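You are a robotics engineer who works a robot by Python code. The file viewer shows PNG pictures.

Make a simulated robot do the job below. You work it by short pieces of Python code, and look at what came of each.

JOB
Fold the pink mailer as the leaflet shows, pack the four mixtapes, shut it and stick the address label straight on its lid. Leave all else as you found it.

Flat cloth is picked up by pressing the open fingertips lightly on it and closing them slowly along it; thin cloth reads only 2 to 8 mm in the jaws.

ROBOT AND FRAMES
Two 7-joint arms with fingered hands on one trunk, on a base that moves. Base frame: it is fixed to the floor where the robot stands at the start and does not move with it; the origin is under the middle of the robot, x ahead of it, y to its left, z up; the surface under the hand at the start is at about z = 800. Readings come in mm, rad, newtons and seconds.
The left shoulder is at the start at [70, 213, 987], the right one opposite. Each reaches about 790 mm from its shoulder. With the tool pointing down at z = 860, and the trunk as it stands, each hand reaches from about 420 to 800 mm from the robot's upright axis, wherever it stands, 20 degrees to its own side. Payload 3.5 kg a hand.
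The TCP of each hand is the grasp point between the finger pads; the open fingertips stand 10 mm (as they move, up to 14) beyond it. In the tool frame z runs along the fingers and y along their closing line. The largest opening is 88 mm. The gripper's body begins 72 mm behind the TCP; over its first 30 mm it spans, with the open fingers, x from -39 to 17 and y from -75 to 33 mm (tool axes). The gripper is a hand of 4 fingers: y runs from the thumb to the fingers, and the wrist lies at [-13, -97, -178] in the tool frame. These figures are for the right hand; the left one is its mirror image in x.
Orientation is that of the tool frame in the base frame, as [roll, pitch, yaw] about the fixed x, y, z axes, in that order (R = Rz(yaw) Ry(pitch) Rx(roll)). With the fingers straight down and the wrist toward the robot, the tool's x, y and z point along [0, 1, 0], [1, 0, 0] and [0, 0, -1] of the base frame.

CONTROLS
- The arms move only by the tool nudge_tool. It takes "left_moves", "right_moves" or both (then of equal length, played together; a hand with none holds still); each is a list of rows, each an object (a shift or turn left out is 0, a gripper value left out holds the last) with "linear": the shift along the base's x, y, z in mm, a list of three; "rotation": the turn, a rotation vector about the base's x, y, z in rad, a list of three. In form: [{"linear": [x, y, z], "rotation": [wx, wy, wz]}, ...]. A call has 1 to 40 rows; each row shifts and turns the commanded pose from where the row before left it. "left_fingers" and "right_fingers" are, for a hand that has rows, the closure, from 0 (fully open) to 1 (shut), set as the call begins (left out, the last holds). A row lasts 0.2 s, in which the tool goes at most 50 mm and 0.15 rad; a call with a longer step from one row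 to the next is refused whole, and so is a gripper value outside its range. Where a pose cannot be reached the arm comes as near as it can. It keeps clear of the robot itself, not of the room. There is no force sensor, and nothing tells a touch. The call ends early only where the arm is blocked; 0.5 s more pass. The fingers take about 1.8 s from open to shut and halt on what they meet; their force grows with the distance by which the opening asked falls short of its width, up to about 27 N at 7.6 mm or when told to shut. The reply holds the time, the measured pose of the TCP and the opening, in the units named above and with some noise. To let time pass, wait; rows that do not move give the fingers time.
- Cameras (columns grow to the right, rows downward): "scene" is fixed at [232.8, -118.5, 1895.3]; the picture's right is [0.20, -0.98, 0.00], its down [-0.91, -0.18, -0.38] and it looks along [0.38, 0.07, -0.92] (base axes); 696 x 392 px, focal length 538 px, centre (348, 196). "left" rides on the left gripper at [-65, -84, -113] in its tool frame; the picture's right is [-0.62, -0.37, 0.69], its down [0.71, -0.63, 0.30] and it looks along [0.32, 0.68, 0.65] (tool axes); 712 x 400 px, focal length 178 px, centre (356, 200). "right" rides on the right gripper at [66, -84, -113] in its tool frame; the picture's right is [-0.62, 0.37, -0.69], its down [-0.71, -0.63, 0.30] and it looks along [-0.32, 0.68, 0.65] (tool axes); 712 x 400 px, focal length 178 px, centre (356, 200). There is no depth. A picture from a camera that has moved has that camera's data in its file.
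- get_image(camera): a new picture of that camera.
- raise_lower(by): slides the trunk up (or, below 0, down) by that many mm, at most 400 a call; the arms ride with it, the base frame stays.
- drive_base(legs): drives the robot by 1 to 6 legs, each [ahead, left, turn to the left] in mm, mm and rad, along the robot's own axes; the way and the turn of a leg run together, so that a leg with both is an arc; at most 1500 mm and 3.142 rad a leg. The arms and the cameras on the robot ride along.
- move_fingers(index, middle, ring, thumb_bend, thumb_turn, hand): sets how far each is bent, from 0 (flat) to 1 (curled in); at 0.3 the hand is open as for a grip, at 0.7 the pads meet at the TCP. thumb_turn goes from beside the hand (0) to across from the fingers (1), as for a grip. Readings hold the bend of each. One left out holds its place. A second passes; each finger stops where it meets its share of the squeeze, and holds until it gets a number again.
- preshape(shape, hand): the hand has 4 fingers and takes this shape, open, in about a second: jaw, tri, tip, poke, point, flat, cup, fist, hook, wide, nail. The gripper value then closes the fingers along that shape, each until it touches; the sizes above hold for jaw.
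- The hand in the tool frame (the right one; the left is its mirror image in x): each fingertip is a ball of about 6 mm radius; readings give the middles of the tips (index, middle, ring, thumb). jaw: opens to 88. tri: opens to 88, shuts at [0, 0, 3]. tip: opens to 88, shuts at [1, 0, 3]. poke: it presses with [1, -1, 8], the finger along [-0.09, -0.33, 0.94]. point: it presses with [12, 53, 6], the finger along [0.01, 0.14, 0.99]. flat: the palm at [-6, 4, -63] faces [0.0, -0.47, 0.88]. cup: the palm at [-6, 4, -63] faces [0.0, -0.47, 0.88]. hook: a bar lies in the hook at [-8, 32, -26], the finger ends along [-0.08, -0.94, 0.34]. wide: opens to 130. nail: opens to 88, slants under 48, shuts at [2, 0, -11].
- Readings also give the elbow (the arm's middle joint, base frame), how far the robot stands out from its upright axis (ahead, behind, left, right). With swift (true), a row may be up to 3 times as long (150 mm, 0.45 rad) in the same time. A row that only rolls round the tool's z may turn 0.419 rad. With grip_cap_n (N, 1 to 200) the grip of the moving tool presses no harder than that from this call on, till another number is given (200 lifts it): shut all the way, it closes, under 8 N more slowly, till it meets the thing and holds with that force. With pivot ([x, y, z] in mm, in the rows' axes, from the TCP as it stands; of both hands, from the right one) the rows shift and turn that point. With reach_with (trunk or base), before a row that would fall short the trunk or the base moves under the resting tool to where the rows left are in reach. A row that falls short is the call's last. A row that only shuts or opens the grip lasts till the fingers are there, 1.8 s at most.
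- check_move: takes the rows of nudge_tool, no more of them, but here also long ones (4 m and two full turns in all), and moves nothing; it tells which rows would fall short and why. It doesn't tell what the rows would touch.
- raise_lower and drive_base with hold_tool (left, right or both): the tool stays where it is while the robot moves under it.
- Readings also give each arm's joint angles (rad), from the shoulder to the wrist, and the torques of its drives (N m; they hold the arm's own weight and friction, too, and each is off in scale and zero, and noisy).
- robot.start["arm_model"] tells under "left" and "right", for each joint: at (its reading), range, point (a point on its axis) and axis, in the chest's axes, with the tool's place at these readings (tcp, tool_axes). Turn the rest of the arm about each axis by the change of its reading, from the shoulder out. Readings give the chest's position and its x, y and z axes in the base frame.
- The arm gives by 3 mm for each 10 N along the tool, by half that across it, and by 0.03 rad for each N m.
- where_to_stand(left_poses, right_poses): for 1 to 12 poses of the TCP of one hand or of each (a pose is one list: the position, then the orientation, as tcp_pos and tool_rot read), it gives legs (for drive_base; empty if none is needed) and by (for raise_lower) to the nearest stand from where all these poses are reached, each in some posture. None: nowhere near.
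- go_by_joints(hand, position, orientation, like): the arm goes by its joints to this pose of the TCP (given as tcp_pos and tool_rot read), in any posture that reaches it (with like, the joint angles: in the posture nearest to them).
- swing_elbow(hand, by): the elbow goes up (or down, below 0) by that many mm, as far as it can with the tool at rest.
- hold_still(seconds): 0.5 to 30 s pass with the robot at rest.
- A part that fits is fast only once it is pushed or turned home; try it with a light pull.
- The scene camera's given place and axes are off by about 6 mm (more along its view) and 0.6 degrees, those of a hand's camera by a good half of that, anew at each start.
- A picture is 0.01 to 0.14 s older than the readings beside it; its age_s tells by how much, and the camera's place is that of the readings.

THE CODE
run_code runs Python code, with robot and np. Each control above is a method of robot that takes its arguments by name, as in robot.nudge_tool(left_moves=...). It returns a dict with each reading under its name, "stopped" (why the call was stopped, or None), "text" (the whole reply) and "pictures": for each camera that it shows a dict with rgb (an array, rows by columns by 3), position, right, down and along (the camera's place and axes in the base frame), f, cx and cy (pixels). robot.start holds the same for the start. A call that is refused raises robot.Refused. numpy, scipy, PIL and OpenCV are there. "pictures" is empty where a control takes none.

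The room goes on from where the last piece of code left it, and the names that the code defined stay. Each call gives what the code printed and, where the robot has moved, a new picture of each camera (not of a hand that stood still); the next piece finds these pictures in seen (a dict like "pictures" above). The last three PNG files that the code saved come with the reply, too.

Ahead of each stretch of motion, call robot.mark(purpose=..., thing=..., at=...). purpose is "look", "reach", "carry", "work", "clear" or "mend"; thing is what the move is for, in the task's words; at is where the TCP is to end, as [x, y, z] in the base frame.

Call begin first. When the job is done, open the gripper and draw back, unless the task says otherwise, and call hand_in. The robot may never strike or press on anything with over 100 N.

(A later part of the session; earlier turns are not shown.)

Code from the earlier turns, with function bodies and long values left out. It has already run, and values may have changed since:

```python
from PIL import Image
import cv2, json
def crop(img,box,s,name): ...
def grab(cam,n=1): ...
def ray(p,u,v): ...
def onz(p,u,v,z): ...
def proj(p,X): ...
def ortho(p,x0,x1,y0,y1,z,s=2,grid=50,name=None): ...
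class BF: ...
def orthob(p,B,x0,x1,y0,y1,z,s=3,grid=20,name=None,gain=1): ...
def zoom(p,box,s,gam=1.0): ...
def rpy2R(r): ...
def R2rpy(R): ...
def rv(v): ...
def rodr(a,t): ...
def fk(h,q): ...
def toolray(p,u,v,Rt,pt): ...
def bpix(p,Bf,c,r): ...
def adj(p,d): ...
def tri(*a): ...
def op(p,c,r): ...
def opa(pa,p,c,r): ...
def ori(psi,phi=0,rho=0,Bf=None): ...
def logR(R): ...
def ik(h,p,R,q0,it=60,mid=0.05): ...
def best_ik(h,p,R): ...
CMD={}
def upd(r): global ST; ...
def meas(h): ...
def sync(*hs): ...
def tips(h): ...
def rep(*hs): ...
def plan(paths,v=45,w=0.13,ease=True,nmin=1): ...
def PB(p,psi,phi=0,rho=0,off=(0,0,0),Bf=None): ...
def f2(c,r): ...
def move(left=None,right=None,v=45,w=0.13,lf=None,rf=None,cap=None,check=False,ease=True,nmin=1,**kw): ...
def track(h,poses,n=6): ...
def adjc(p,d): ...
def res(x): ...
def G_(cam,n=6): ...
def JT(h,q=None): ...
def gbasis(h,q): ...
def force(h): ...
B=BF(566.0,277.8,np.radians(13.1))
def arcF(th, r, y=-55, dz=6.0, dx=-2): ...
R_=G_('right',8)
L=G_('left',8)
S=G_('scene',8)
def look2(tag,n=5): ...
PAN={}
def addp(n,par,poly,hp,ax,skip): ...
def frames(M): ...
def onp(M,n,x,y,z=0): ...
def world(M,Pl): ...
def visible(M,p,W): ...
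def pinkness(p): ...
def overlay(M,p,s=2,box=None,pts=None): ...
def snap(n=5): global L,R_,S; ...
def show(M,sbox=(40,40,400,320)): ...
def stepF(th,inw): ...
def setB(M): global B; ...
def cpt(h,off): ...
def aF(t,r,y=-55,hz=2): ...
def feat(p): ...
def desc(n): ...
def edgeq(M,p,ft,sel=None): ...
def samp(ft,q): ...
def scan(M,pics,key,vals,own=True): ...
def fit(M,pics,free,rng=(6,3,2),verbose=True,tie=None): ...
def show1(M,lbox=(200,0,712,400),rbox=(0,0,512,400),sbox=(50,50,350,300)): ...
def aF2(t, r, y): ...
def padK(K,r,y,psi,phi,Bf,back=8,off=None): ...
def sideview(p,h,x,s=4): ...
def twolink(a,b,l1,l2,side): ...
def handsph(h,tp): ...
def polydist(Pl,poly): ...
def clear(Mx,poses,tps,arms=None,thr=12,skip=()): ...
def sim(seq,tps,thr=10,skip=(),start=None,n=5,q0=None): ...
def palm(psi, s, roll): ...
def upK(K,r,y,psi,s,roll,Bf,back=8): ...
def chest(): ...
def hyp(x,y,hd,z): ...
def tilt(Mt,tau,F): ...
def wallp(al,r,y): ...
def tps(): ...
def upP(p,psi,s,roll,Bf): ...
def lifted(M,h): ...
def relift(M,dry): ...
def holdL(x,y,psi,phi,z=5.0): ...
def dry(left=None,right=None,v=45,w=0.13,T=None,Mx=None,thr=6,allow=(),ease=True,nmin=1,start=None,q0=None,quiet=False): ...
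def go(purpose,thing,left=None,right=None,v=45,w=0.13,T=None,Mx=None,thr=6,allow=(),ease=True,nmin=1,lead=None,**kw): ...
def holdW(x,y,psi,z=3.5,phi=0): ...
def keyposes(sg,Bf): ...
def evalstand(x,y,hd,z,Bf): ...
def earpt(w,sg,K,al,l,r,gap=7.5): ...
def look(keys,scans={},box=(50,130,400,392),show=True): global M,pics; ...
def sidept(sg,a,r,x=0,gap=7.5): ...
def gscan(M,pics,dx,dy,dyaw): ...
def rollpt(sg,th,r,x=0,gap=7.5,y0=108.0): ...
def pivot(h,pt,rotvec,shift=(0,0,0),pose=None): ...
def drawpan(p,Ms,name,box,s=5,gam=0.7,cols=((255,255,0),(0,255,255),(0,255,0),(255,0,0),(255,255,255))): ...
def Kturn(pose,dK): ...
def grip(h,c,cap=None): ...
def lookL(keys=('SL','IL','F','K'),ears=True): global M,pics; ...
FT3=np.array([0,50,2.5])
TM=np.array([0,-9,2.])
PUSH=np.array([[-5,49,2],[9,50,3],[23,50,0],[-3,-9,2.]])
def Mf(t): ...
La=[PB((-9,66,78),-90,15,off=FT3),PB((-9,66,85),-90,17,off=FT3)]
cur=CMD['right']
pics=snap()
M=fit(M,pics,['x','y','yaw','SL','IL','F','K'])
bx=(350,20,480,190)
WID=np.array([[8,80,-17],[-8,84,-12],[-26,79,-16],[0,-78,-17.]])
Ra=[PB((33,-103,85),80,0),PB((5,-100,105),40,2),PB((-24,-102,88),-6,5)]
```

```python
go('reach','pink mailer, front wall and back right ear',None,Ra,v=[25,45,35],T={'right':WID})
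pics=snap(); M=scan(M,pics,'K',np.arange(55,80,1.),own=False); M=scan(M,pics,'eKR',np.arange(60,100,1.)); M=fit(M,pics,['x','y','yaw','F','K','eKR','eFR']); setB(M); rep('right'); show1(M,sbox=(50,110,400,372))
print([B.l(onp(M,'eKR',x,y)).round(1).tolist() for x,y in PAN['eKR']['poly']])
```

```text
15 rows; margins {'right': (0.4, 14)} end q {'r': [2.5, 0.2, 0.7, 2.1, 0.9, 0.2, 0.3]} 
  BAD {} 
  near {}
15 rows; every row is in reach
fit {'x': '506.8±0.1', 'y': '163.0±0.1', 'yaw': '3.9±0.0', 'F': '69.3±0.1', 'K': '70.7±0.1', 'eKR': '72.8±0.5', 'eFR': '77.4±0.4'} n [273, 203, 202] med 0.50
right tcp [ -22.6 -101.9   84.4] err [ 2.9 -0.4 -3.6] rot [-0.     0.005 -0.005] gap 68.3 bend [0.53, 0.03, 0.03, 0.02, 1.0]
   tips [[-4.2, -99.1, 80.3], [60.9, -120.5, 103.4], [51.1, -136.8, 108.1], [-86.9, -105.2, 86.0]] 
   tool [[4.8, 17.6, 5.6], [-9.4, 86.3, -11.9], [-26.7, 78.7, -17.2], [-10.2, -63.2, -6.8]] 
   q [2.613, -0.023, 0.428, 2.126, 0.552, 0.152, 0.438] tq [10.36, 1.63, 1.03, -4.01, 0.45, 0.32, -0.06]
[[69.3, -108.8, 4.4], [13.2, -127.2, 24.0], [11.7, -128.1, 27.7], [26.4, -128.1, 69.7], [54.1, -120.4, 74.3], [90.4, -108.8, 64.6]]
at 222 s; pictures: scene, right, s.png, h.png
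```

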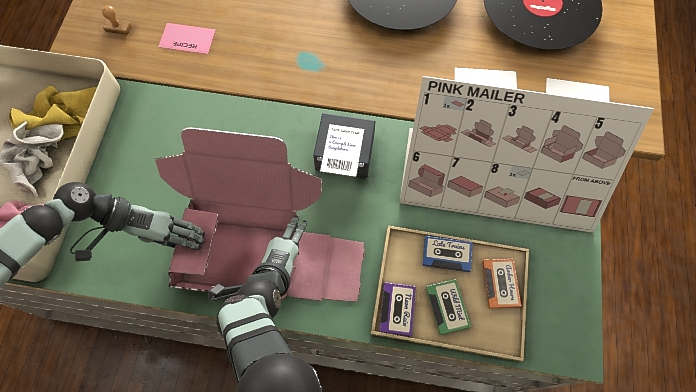

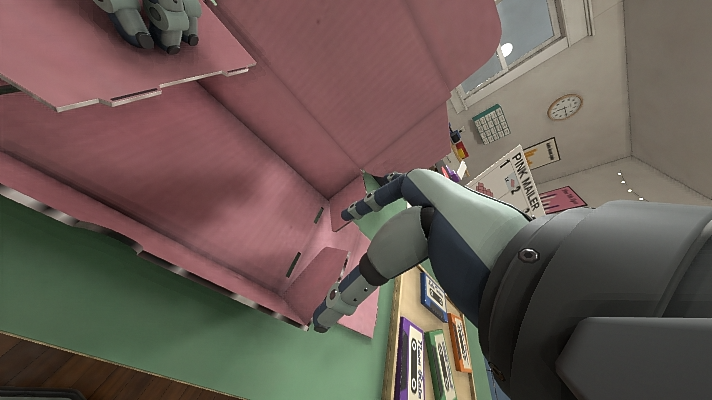

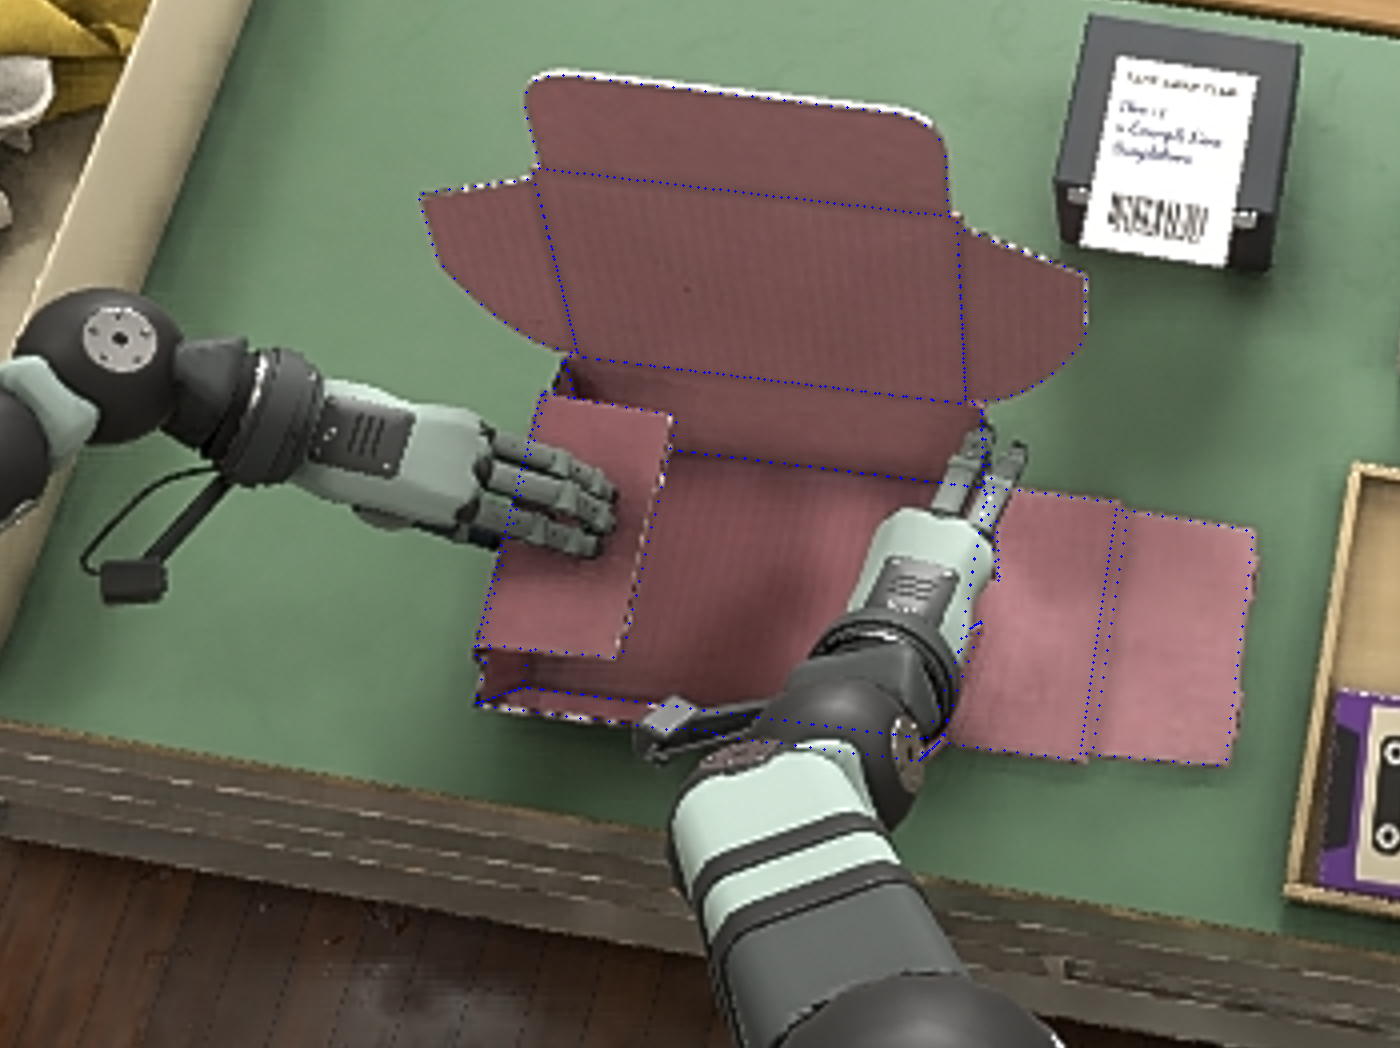

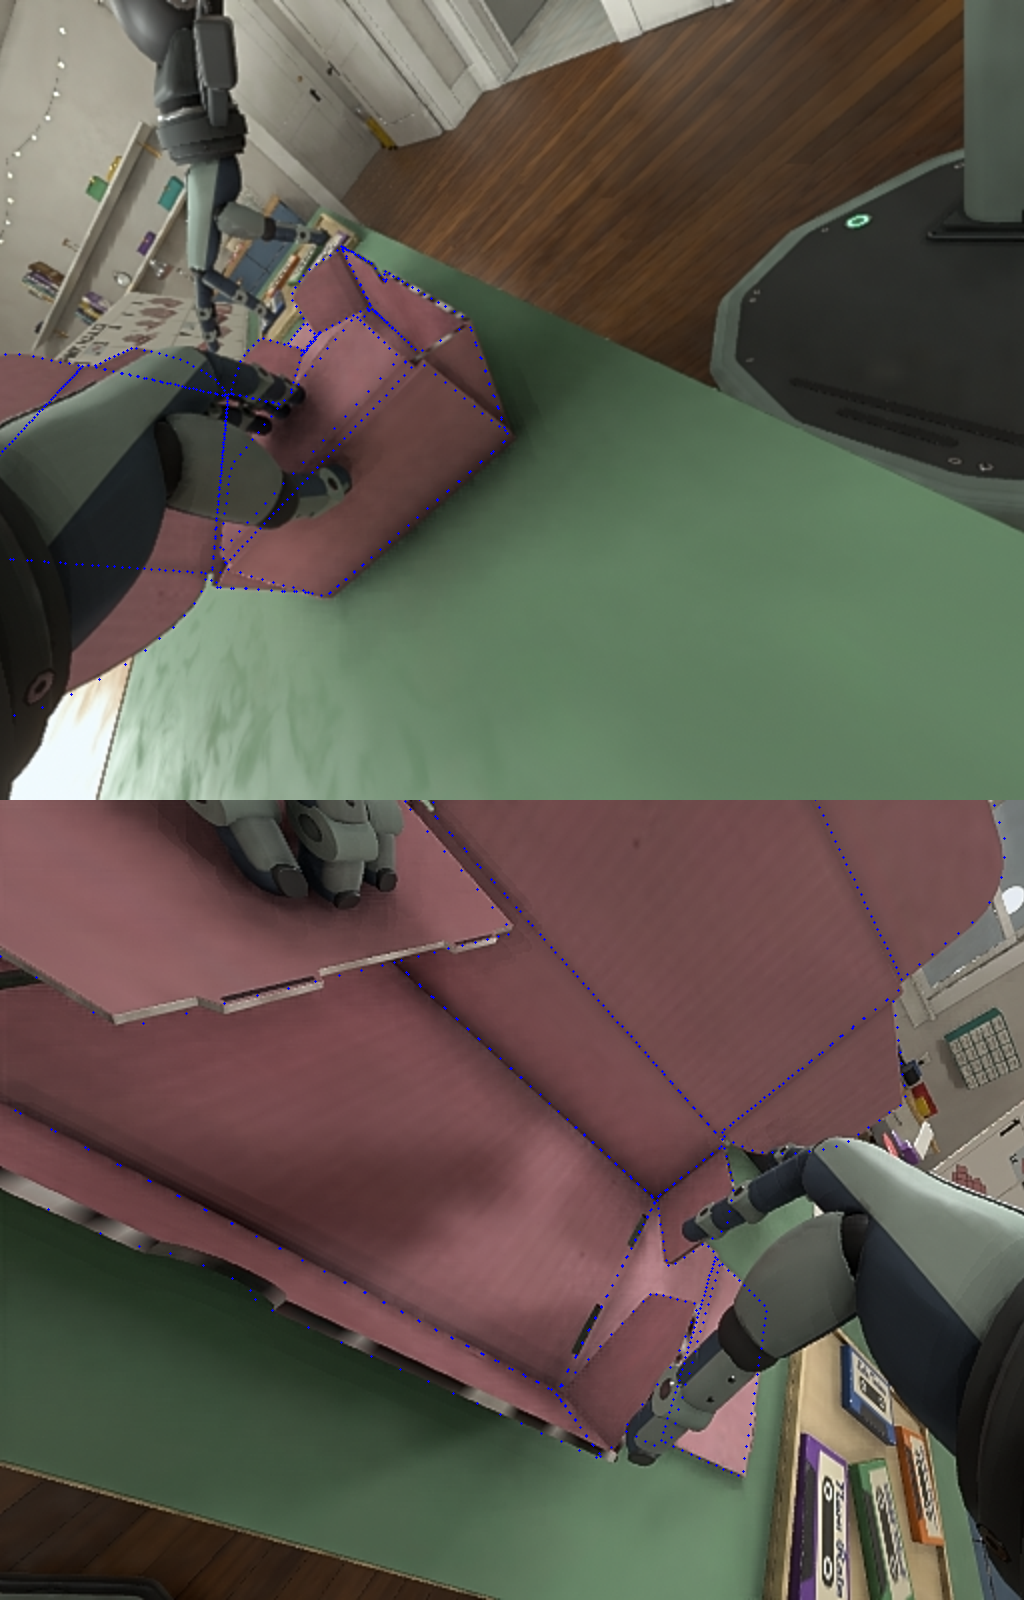

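```python
pics=snap(); show1(M,sbox=(50,110,400,372))
Image.fromarray(np.vstack([L['rgb'],R_['rgb']]).astype(np.uint8)).resize((1424,1600),Image.LANCZOS).save('raw.png')
rep()
```

```text
left tcp [ -9.9 114.1  71.6] err [ 0.1 -1.4 -1.2] rot [-0.004  0.003 -0.002] gap 41.9 bend [0.31, 0.29, 0.3, 0.68, 1.0]
   tips [[-14.0, 67.8, 82.8], [-1.2, 64.6, 83.3], [12.1, 66.5, 86.6], [-10.6, 121.2, 67.3]] 
   tool [[-3.6, 47.6, 3.0], [9.3, 50.7, 3.4], [22.5, 49.7, -0.4], [-0.7, -8.0, 2.0]] 
   q [1.922, 0.517, 0.831, 1.295, 0.017, -0.991, -1.719] tq [13.18, -2.21, 3.27, -1.65, -0.68, 0.04, 0.02]
right tcp [ -22.6 -101.9   84.4] err [ 2.9 -0.4 -3.6] rot [-0.     0.005 -0.005] gap 68.3 bend [0.53, 0.03, 0.03, 0.02, 1.0]
   tips [[-4.2, -99.1, 80.3], [60.9, -120.5, 103.4], [51.1, -136.8, 108.1], [-86.9, -105.2, 86.0]] 
   tool [[4.8, 17.6, 5.6], [-9.4, 86.3, -11.9], [-26.7, 78.7, -17.2], [-10.2, -63.2, -6.8]] 
   q [2.613, -0.023, 0.428, 2.126, 0.552, 0.152, 0.438] tq [10.36, 1.63, 1.03, -4.01, 0.45, 0.32, -0.06]
at 222 s; pictures: s.png, h.png, raw.png
```

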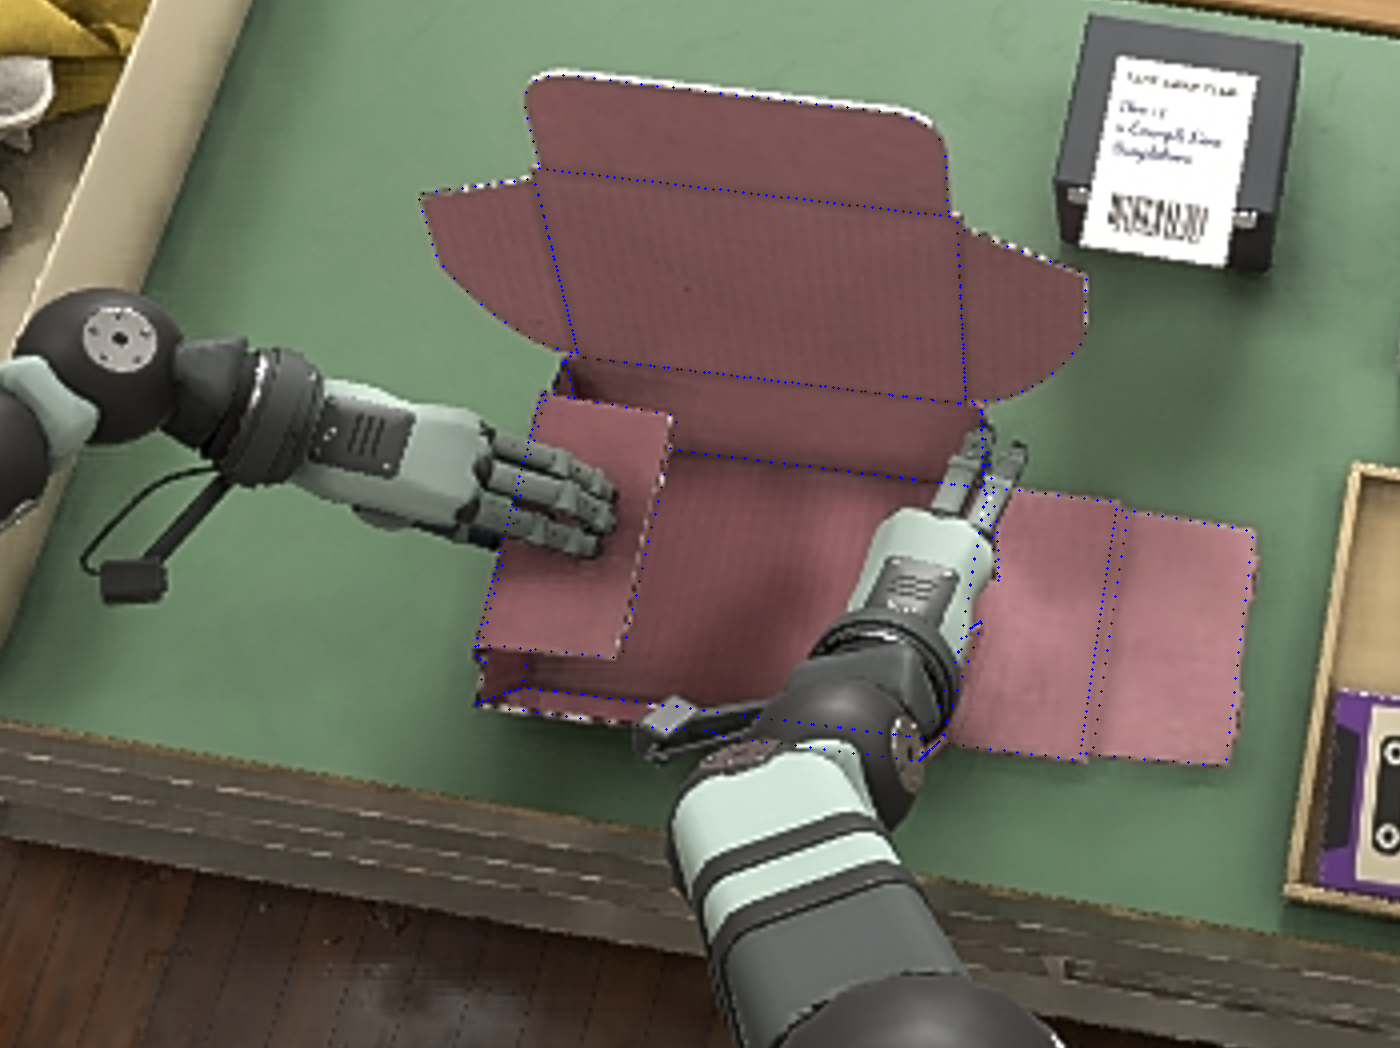

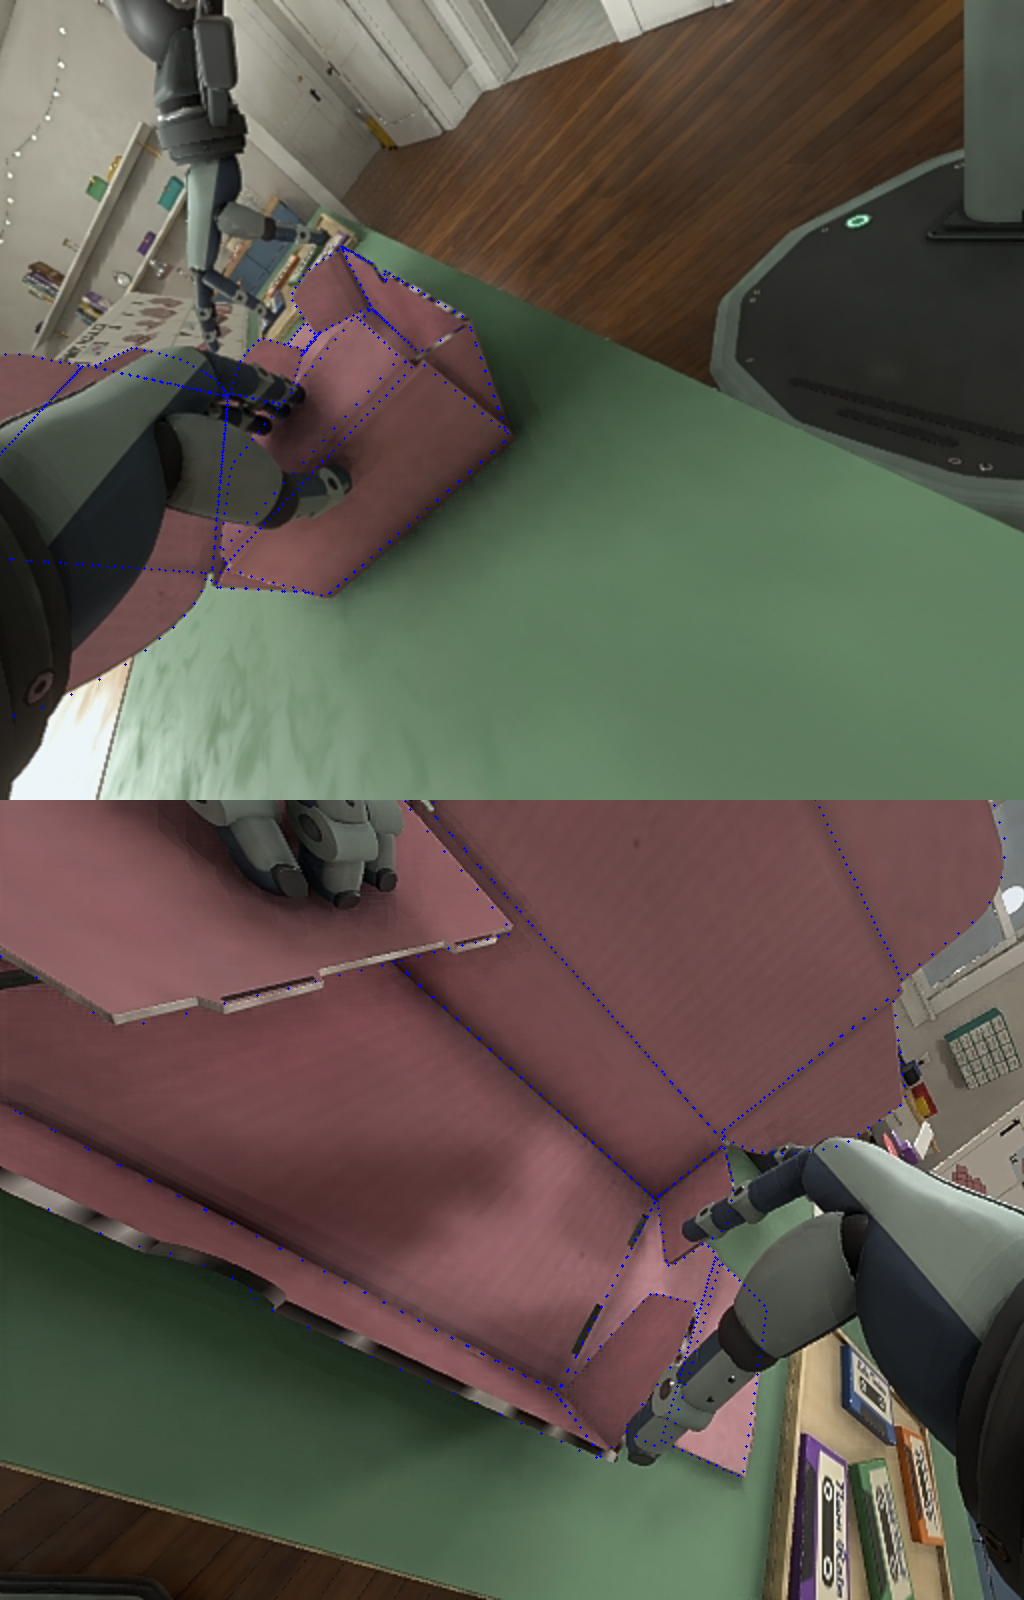

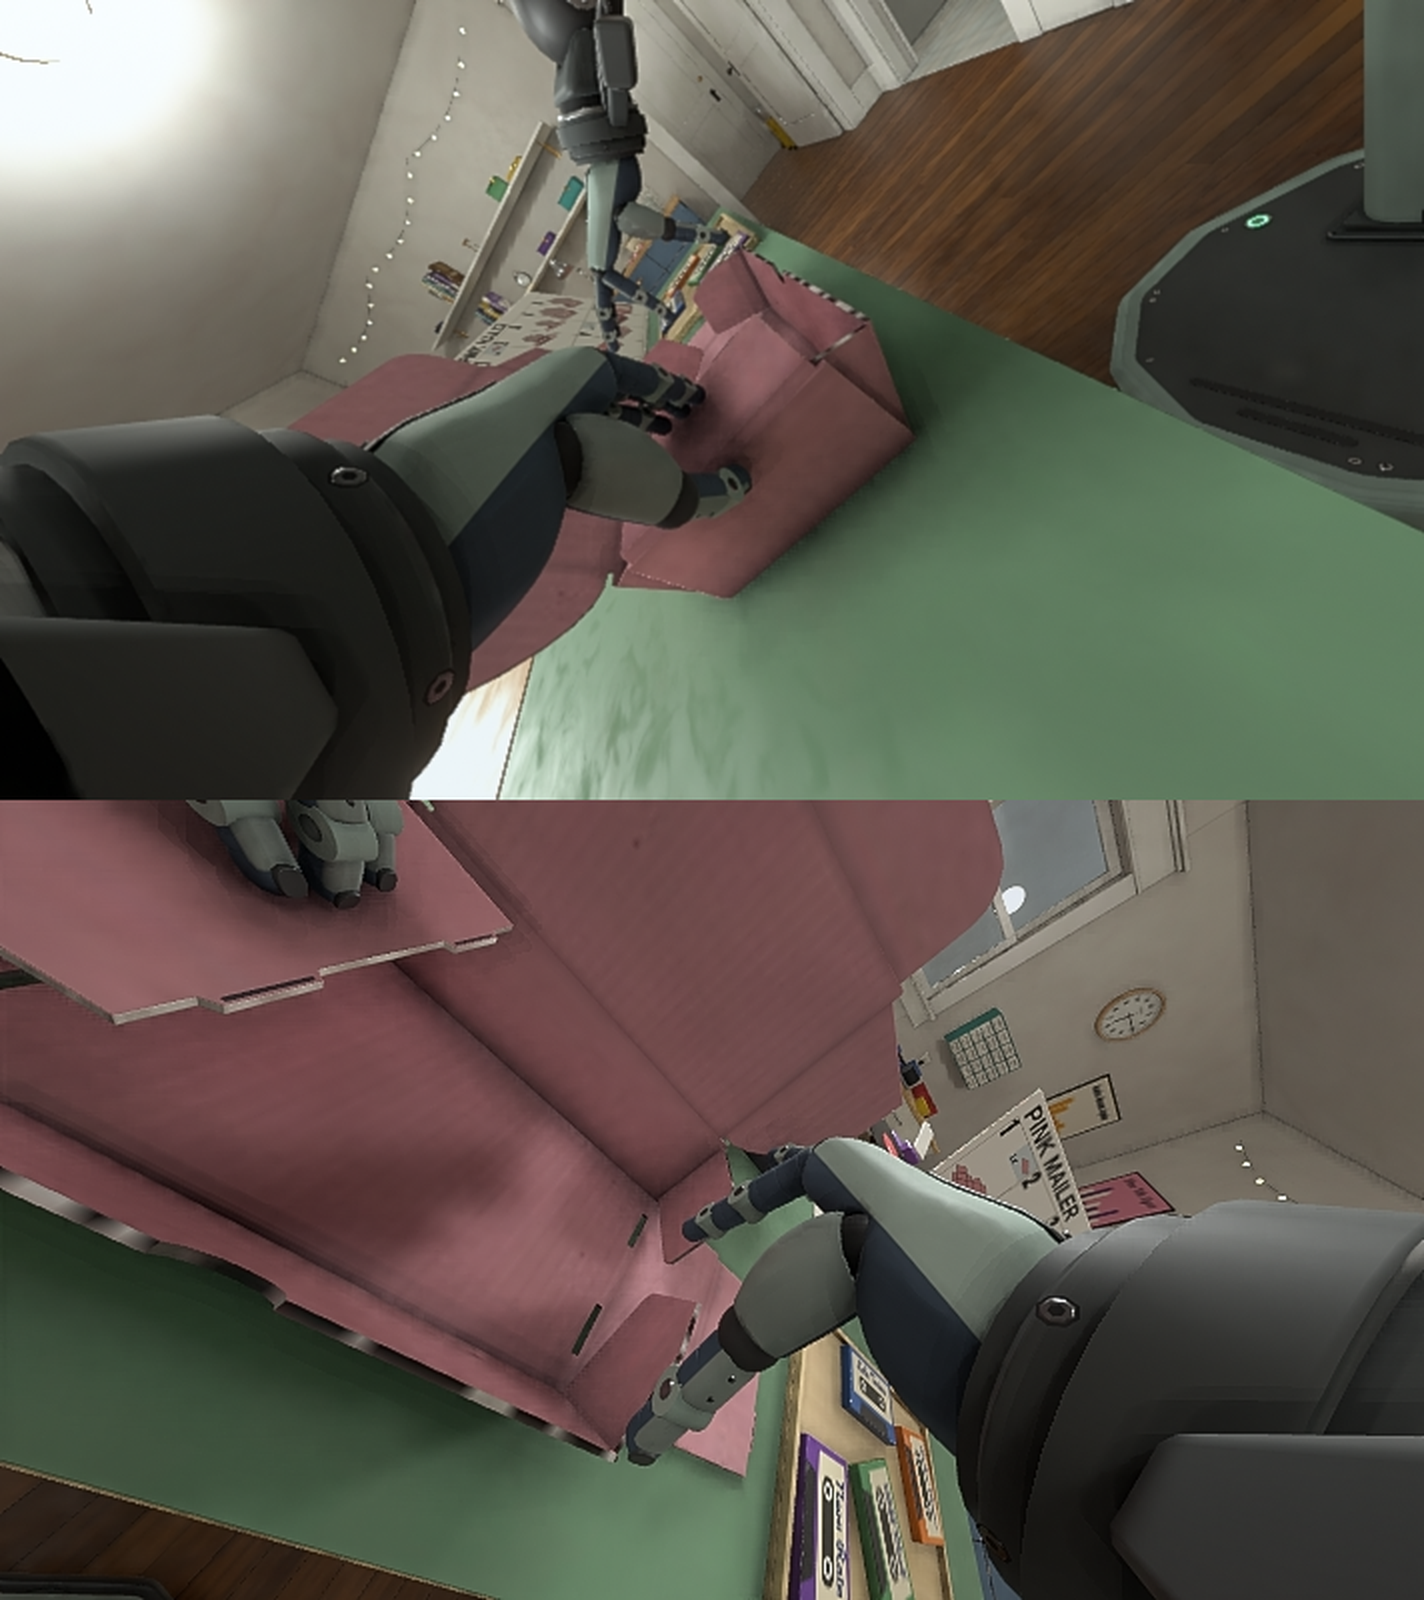

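```python
MT=np.array([-9.4,86.3,-11.9])
def edgeK(K,al,l=32,up=6.0):
    r=66.3-2.8*l/39
    return earpt(1,1,K,al,l,r+up,gap=0)
for K,al in ((70.7,73),(80,76),(89,80)): print(K,edgeK(K,al).round(1))
errR=np.array([2.9,-0.4,-3.6])
p1=PB(edgeK(70.7,73,up=9.5)-errR,-7,0.5,off=MT)
print('thumb',B.l(p1[0]+p1[1]@np.array([-10.2,-63.2,-6.8]))+errR)
p2=PB(edgeK(80,76,up=5)-errR,-7,0.5,off=MT); p3=PB(edgeK(89,80,up=5)-errR,-7,4,off=MT)
for p in (p2,p3): print('thumb',(B.l(p[0]+p[1]@np.array([-10.2,-63.2,-6.8]))+errR).round(1))
dry(right=[p1,p2,p3],v=10)
move(right=[p1,p2,p3],v=10,check=True)
print(force('right'),force('left'))
```

```text
70.7 [  62.8 -118.2   77.2]
80 [  50.1 -116.5   75.3]
89 [  38.2 -114.4   71.5]
thumb [ -84.52162898 -100.73658221   74.08168662]
thumb [-98.5 -99.1  67.9]
thumb [-109.6  -97.    55. ]
6 rows; margins {'right': (0.35, 6)} end q {'r': [2.4, 0.1, 0.7, 2.2, 0.9, 0.3, 0.5]} 
  BAD {} 
  near {'r.mid/eKR': (1, 3), 'r.thumb/F': (2, 3), 'r.rng/eKR': (2, 6)}
6 rows; every row is in reach
(array([ 1.8,  0.3, -1.9]), array([ 0.39,  0.1 ,  0.37, -0.61,  0.08, -0.3 , -0.11])) (array([-0.7,  1.9,  3.9]), array([-1.83, -0.89, -1.01,  0.51,  0.15,  0.2 , -0.04]))
at 222 s; pictures: scene
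```

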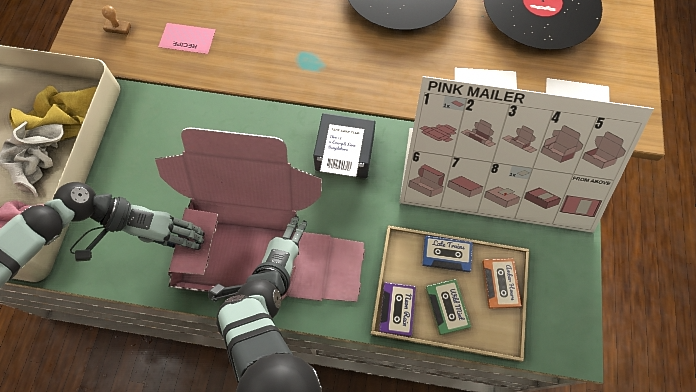

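```python
p1=PB(edgeK(70.7,73,up=9.0)-errR,-7,-2.5,off=MT)
go('reach','back-right ear of the mailer',right=[p1],v=10)
rep('right'); print(force('right'),force('left'))
look(['x','y','yaw','K','F','eKR'],show=False)
tp=B.l(tips('right')); print(tp.round(1), 'edge',edgeK(M['K'],M['eKR'],up=0).round(1))
ims=[]
for p in (S,L,R_):
    u=proj(p,np.array([tips('right')[1]]))[0]; h=30 if p is S else 45
    bx=(int(u[0]-h),int(u[1]-h),int(u[0]+h),int(u[1]+h)); s=600//(2*h)
    a=np.array(Image.fromarray(p['rgb'].astype(np.uint8)).crop(bx).resize((600,600),Image.LANCZOS)); k=600/(2*h)
    E=proj(p,B.w(np.array([earpt(1,1,M['K'],M['eKR'],l,r,0) for l,r in ((0,66.3),(13,65.4),(26,64.4),(39,63.5),(52,57),(65,50))])))
    for e in E: cv2.circle(a,(int((e[0]+.5-bx[0])*k),int((e[1]+.5-bx[1])*k)),3,(0,0,255),-1)
    for e in proj(p,tips('right')): cv2.circle(a,(int((e[0]+.5-bx[0])*k),int((e[1]+.5-bx[1])*k)),3,(255,255,0),-1)
    ims.append(a)
Image.fromarray(np.hstack(ims)).save('z.png')
```

```text
2 rows; margins {'right': (0.41, 1)} end q {'r': [2.5, 0.1, 0.5, 2.0, 0.7, 0.0, 0.3]} 
  BAD {} 
  near {}
2 rows; every row is in reach
right tcp [-21.3 -98.1  74.5] err [ 2.8 -0.3 -1. ] rot [-0.001  0.002 -0.003] gap 68.8 bend [0.53, 0.03, 0.03, 0.02, 1.0]
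   tips [[-3.4, -95.4, 67.3], [63.5, -118.2, 83.3], [54.1, -134.5, 88.1], [-84.9, -100.4, 84.2]] 
   tool [[4.9, 17.8, 6.4], [-9.4, 86.2, -12.7], [-26.7, 78.7, -17.2], [-10.2, -63.2, -6.8]] 
   q [2.566, 0.002, 0.421, 2.03, 0.518, -0.003, 0.38] tq [11.02, 1.29, 1.27, -4.37, 0.4, 0.3, 0.0]
(array([ 1.2,  0.3, -2. ]), array([ 0.42, -0.02,  0.4 , -0.88,  0.15, -0.21, -0.04])) (array([-0.6,  2.6,  4.1]), array([-1.85, -1.57, -1.04,  0.3 ,  0.15,  0.15, -0.01]))
fit {'x': '506.2±0.1', 'y': '162.9±0.1', 'yaw': '3.9±0.0', 'K': '70.6±0.1', 'F': '69.6±0.1', 'eKR': '74.9±0.7'} n [273, 228, 190] med 0.47
[[  -2.8  -95.4   67.3]
 [  64.1 -118.2   83.3]
 [  54.7 -134.4   88.1]
 [ -84.4 -100.3   84.2]] edge [  60.6 -117.1   71.6]
at 223 s; pictures: scene, right, z.png
```

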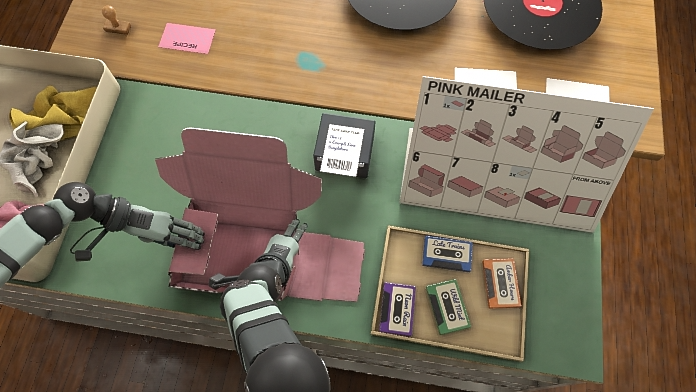

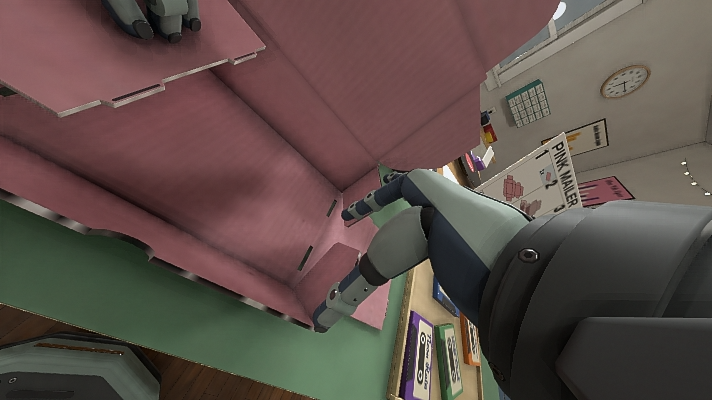

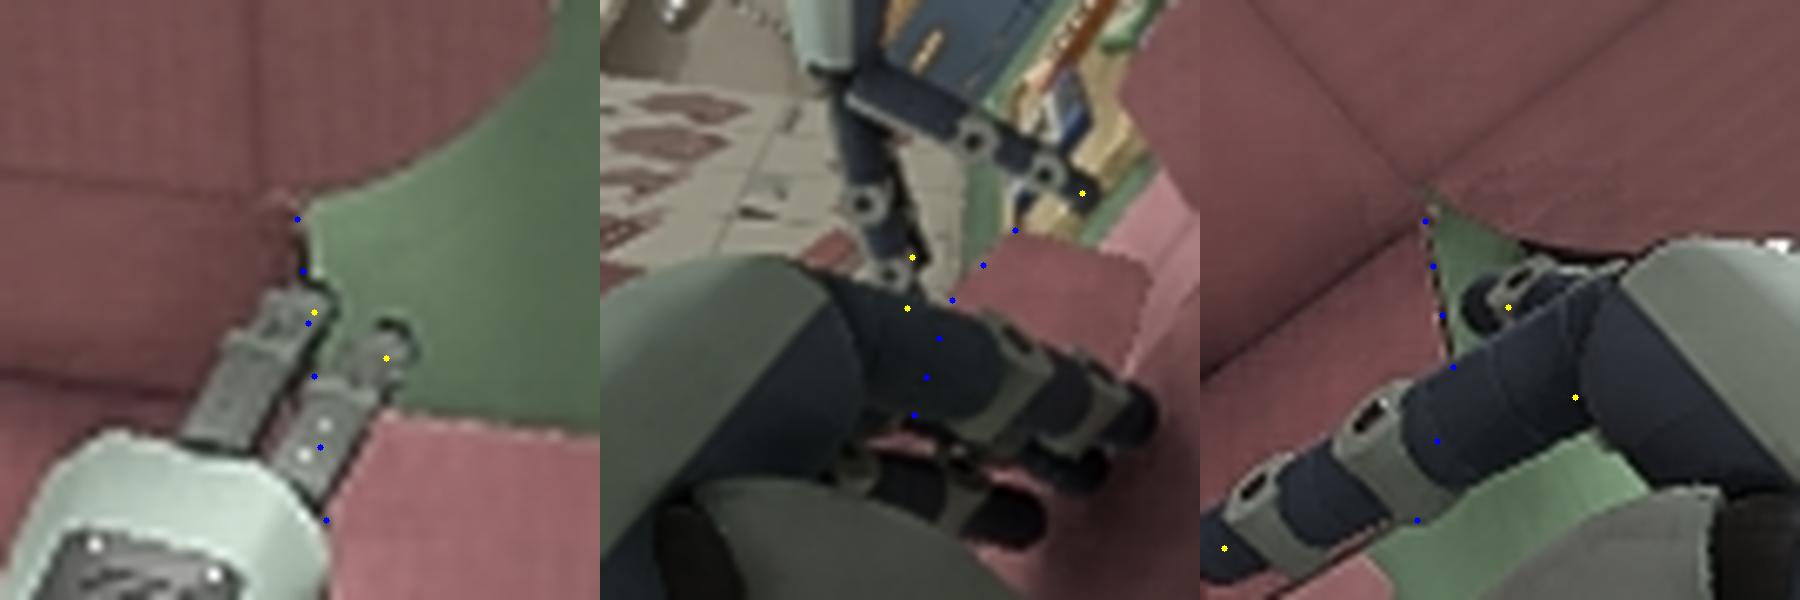

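```python
errR=np.array([2.8,0.5,-1.0]); MT=np.array([-9.4,86.2,-12.5])
pa=PB(edgeK(70.7,75,up=3.5)-errR,-7,-2.5,off=MT); pb=PB(edgeK(80,77,up=3.5)-errR,-7,-2.5,off=MT); pc=PB(edgeK(88,79,up=3.5)-errR,-7,-1.0,off=MT)
go('work','back wall of the mailer',right=[pa,pb,pc],v=[5,6,6])
rep('right'); print(force('right'),force('left'))
look(['x','y','yaw','K','F'],scans={'K':(66,96,1.)},box=(130,110,400,330))
```

```text
7 rows; margins {'right': (0.4, 7)} end q {'r': [2.4, 0.2, 0.7, 2.1, 0.9, 0.2, 0.4]} 
  BAD {} 
  near {'r.mid/eKR': (-5, 3), 'r.rng/eKR': (0, 7), 'r.thumb/F': (2, 3)}
7 rows; every row is in reach
right tcp [-44.1 -96.2  60.2] err [ 3.9 -0.7  0.6] rot [-0.002 -0.005 -0.002] gap 69.2 bend [0.52, 0.04, 0.03, 0.02, 1.0]
   tips [[-24.8, -93.6, 52.6], [40.0, -114.2, 71.1], [30.9, -132.5, 76.4], [-108.0, -98.5, 67.8]] 
   tool [[5.0, 18.9, 7.4], [-7.4, 85.5, -12.0], [-26.7, 78.7, -17.2], [-10.2, -63.2, -6.8]] 
   q [2.566, -0.031, 0.447, 2.138, 0.545, 0.11, 0.478] tq [8.98, 1.46, 1.15, -2.4, 0.06, 0.03, -0.02]
(array([ 1.6, -0.3,  1.9]), array([-1.17, -0.17,  0.41,  0.68, -0.28, -0.49, -0.06])) (array([-0.4,  3.1,  4.4]), array([-2.21, -1.85, -0.92,  0.34,  0.13,  0.06, -0.03]))
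fit {'x': '505.2±0.1', 'y': '162.8±0.1', 'yaw': '3.9±0.0', 'K': '89.4±0.1', 'F': '70.6±0.1'} n [296, 209, 167] med 0.49
at 225 s; pictures: scene, right, s.png, h.png
```

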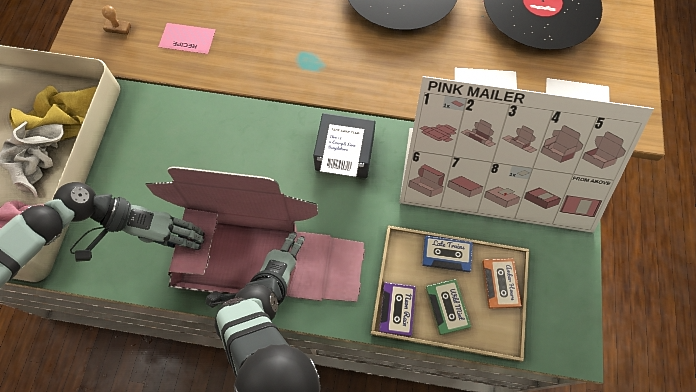

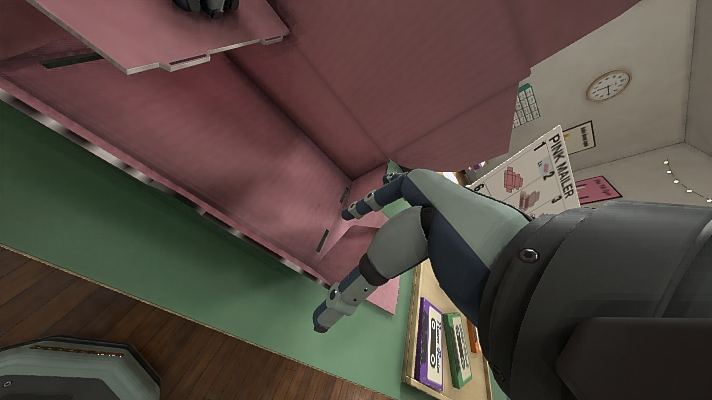

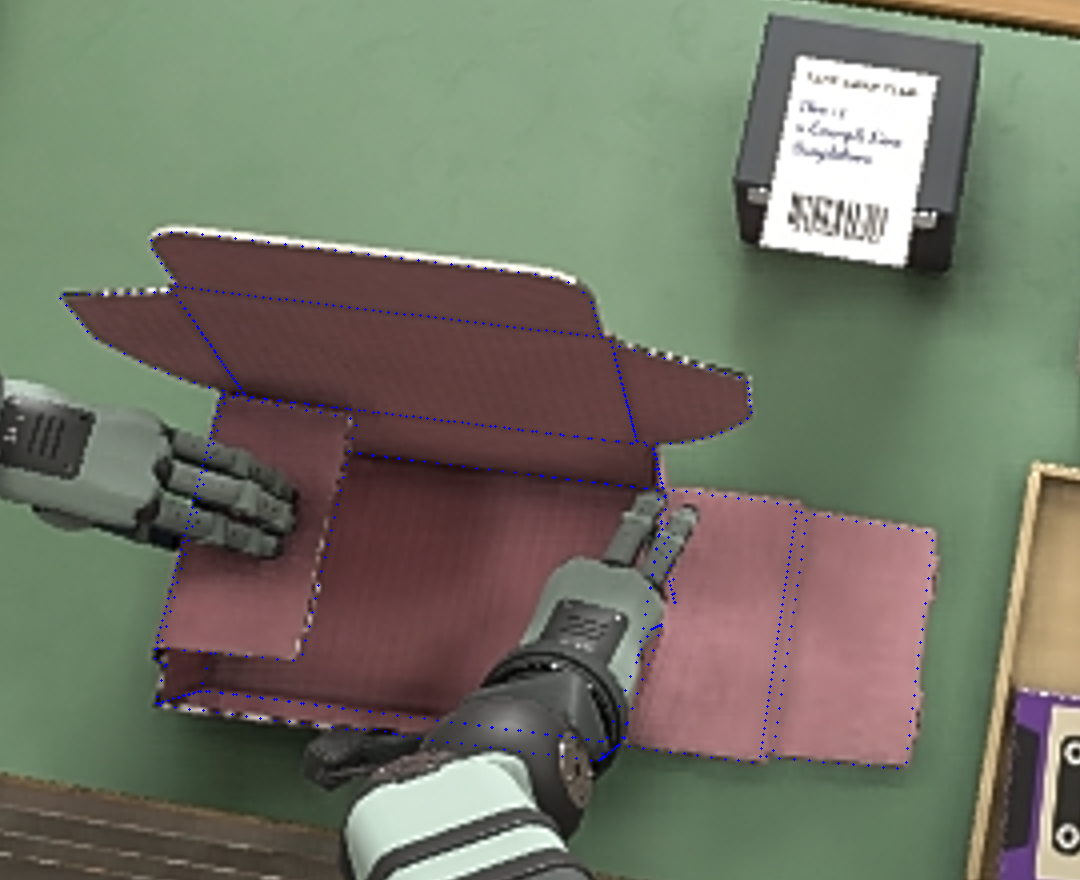

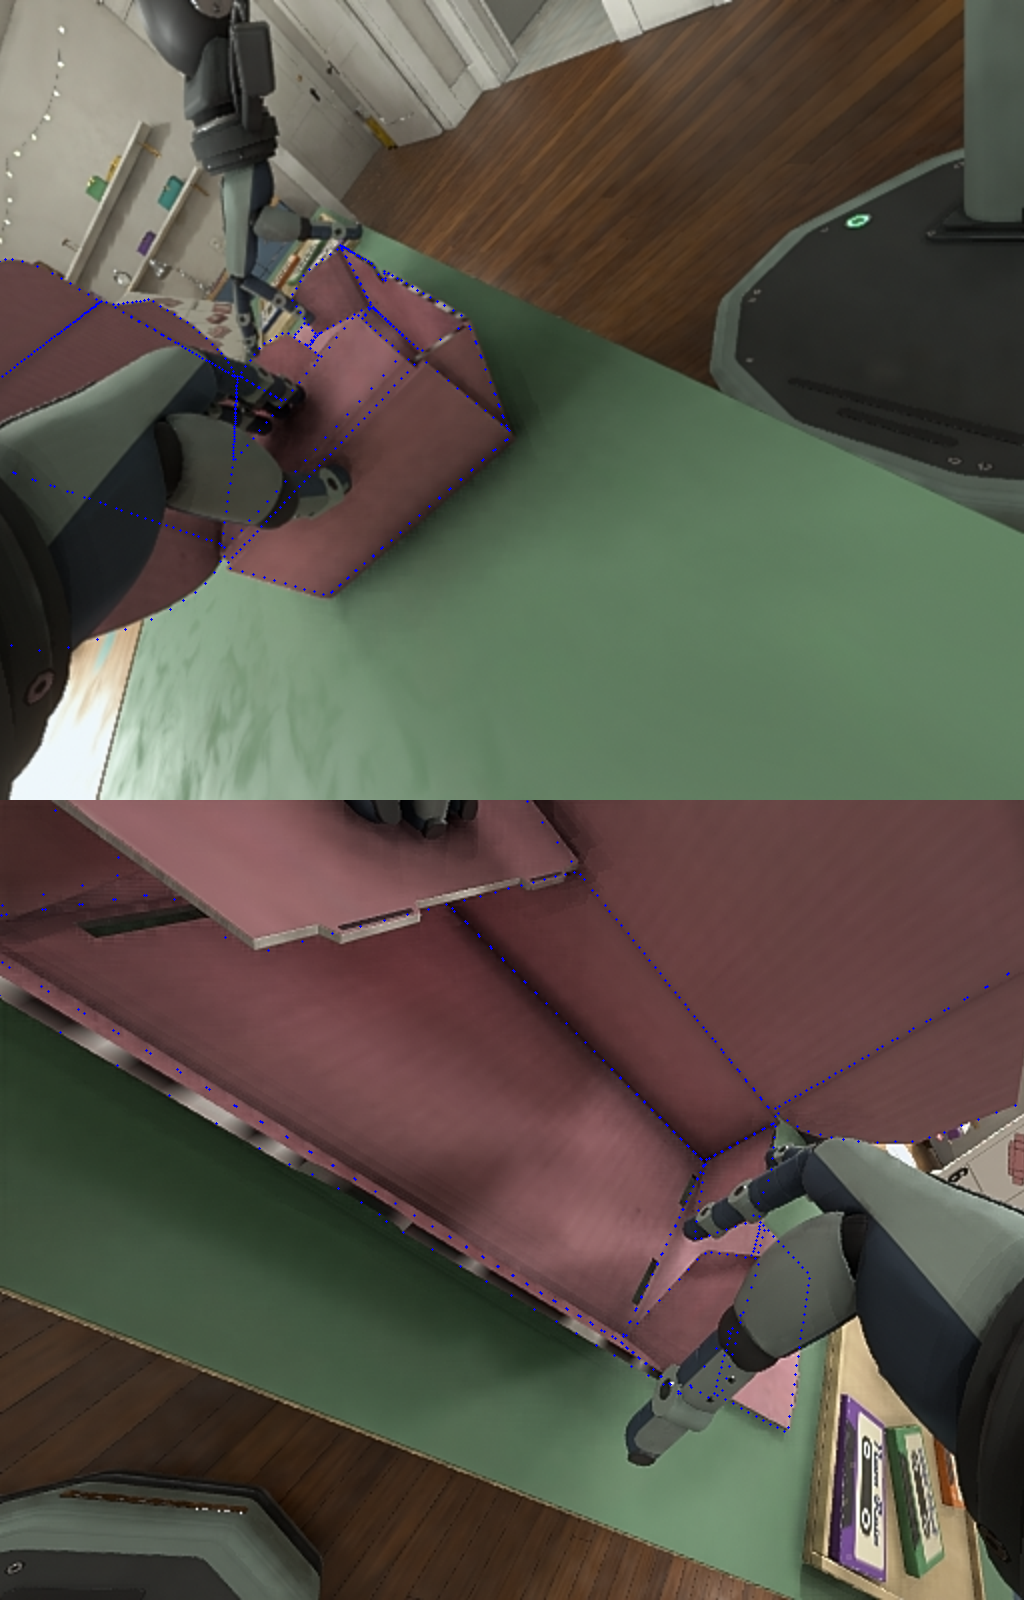

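```python
tipw=tips('right')[1]; axis=CMD['right'][1]@np.array([1.,0,0])
pd=pivot('right',tipw,-axis*np.radians(2.0),shift=(0,0,0.3))
print('thumb after',B.l(pd[0]+pd[1]@np.array([-10.2,-63.2,-6.8]))+np.array([3.9,-.7,.6]))
assert B.l(pd[0]+pd[1]@np.array([-10.2,-63.2,-6.8]))[2]<65
go('work','front wall of the mailer',right=[pd],v=10)
r=upd(robot.move_fingers(thumb_bend=0.49,hand='right'))
rep('right'); print(force('right'),force('left'))
look(['x','y','yaw','K','F'],scans={'F':(66,96,1.)},box=(130,110,400,330))
```

```text
thumb after [-106.67483824  -98.66031108   63.04185176]
1 rows; margins {'right': (0.36, 1)} end q {'r': [2.5, 0.0, 0.5, 2.1, 0.6, 0.2, 0.5]} 
  BAD {} 
  near {'r.mid/eKR': (-1, 1)}
1 rows; every row is in reach
right tcp [-43.8 -95.9  55.7] err [ 2.7 -0.4 -1. ] rot [-0.001  0.005 -0.001] gap 46.7 bend [0.51, 0.0, 0.03, 0.33, 1.0]
   tips [[-23.1, -93.5, 49.3], [46.4, -115.7, 76.0], [30.8, -132.1, 73.9], [-84.4, -98.9, 53.5]] 
   tool [[5.0, 20.1, 6.6], [-8.5, 92.2, -19.1], [-26.7, 78.7, -17.2], [-7.9, -40.0, 1.7]] 
   q [2.557, -0.052, 0.449, 2.154, 0.557, 0.154, 0.506] tq [11.42, 2.71, 1.04, -3.93, 0.37, 0.46, -0.02]
(array([ 1.9, -0.2, -4.2]), array([ 1.27,  0.91,  0.38, -0.95, -0.01, -0.08, -0.07])) (array([0.1, 1.6, 3.3]), array([-1.67, -0.78, -0.99,  0.7 ,  0.14,  0.03, -0.02]))
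fit {'x': '512.2±0.1', 'y': '163.8±0.1', 'yaw': '7.5±0.1', 'K': '90.9±0.1', 'F': '73.8±0.1'} n [186, 119, 180] med 0.35
at 227 s; pictures: scene, right, s.png, h.png
```

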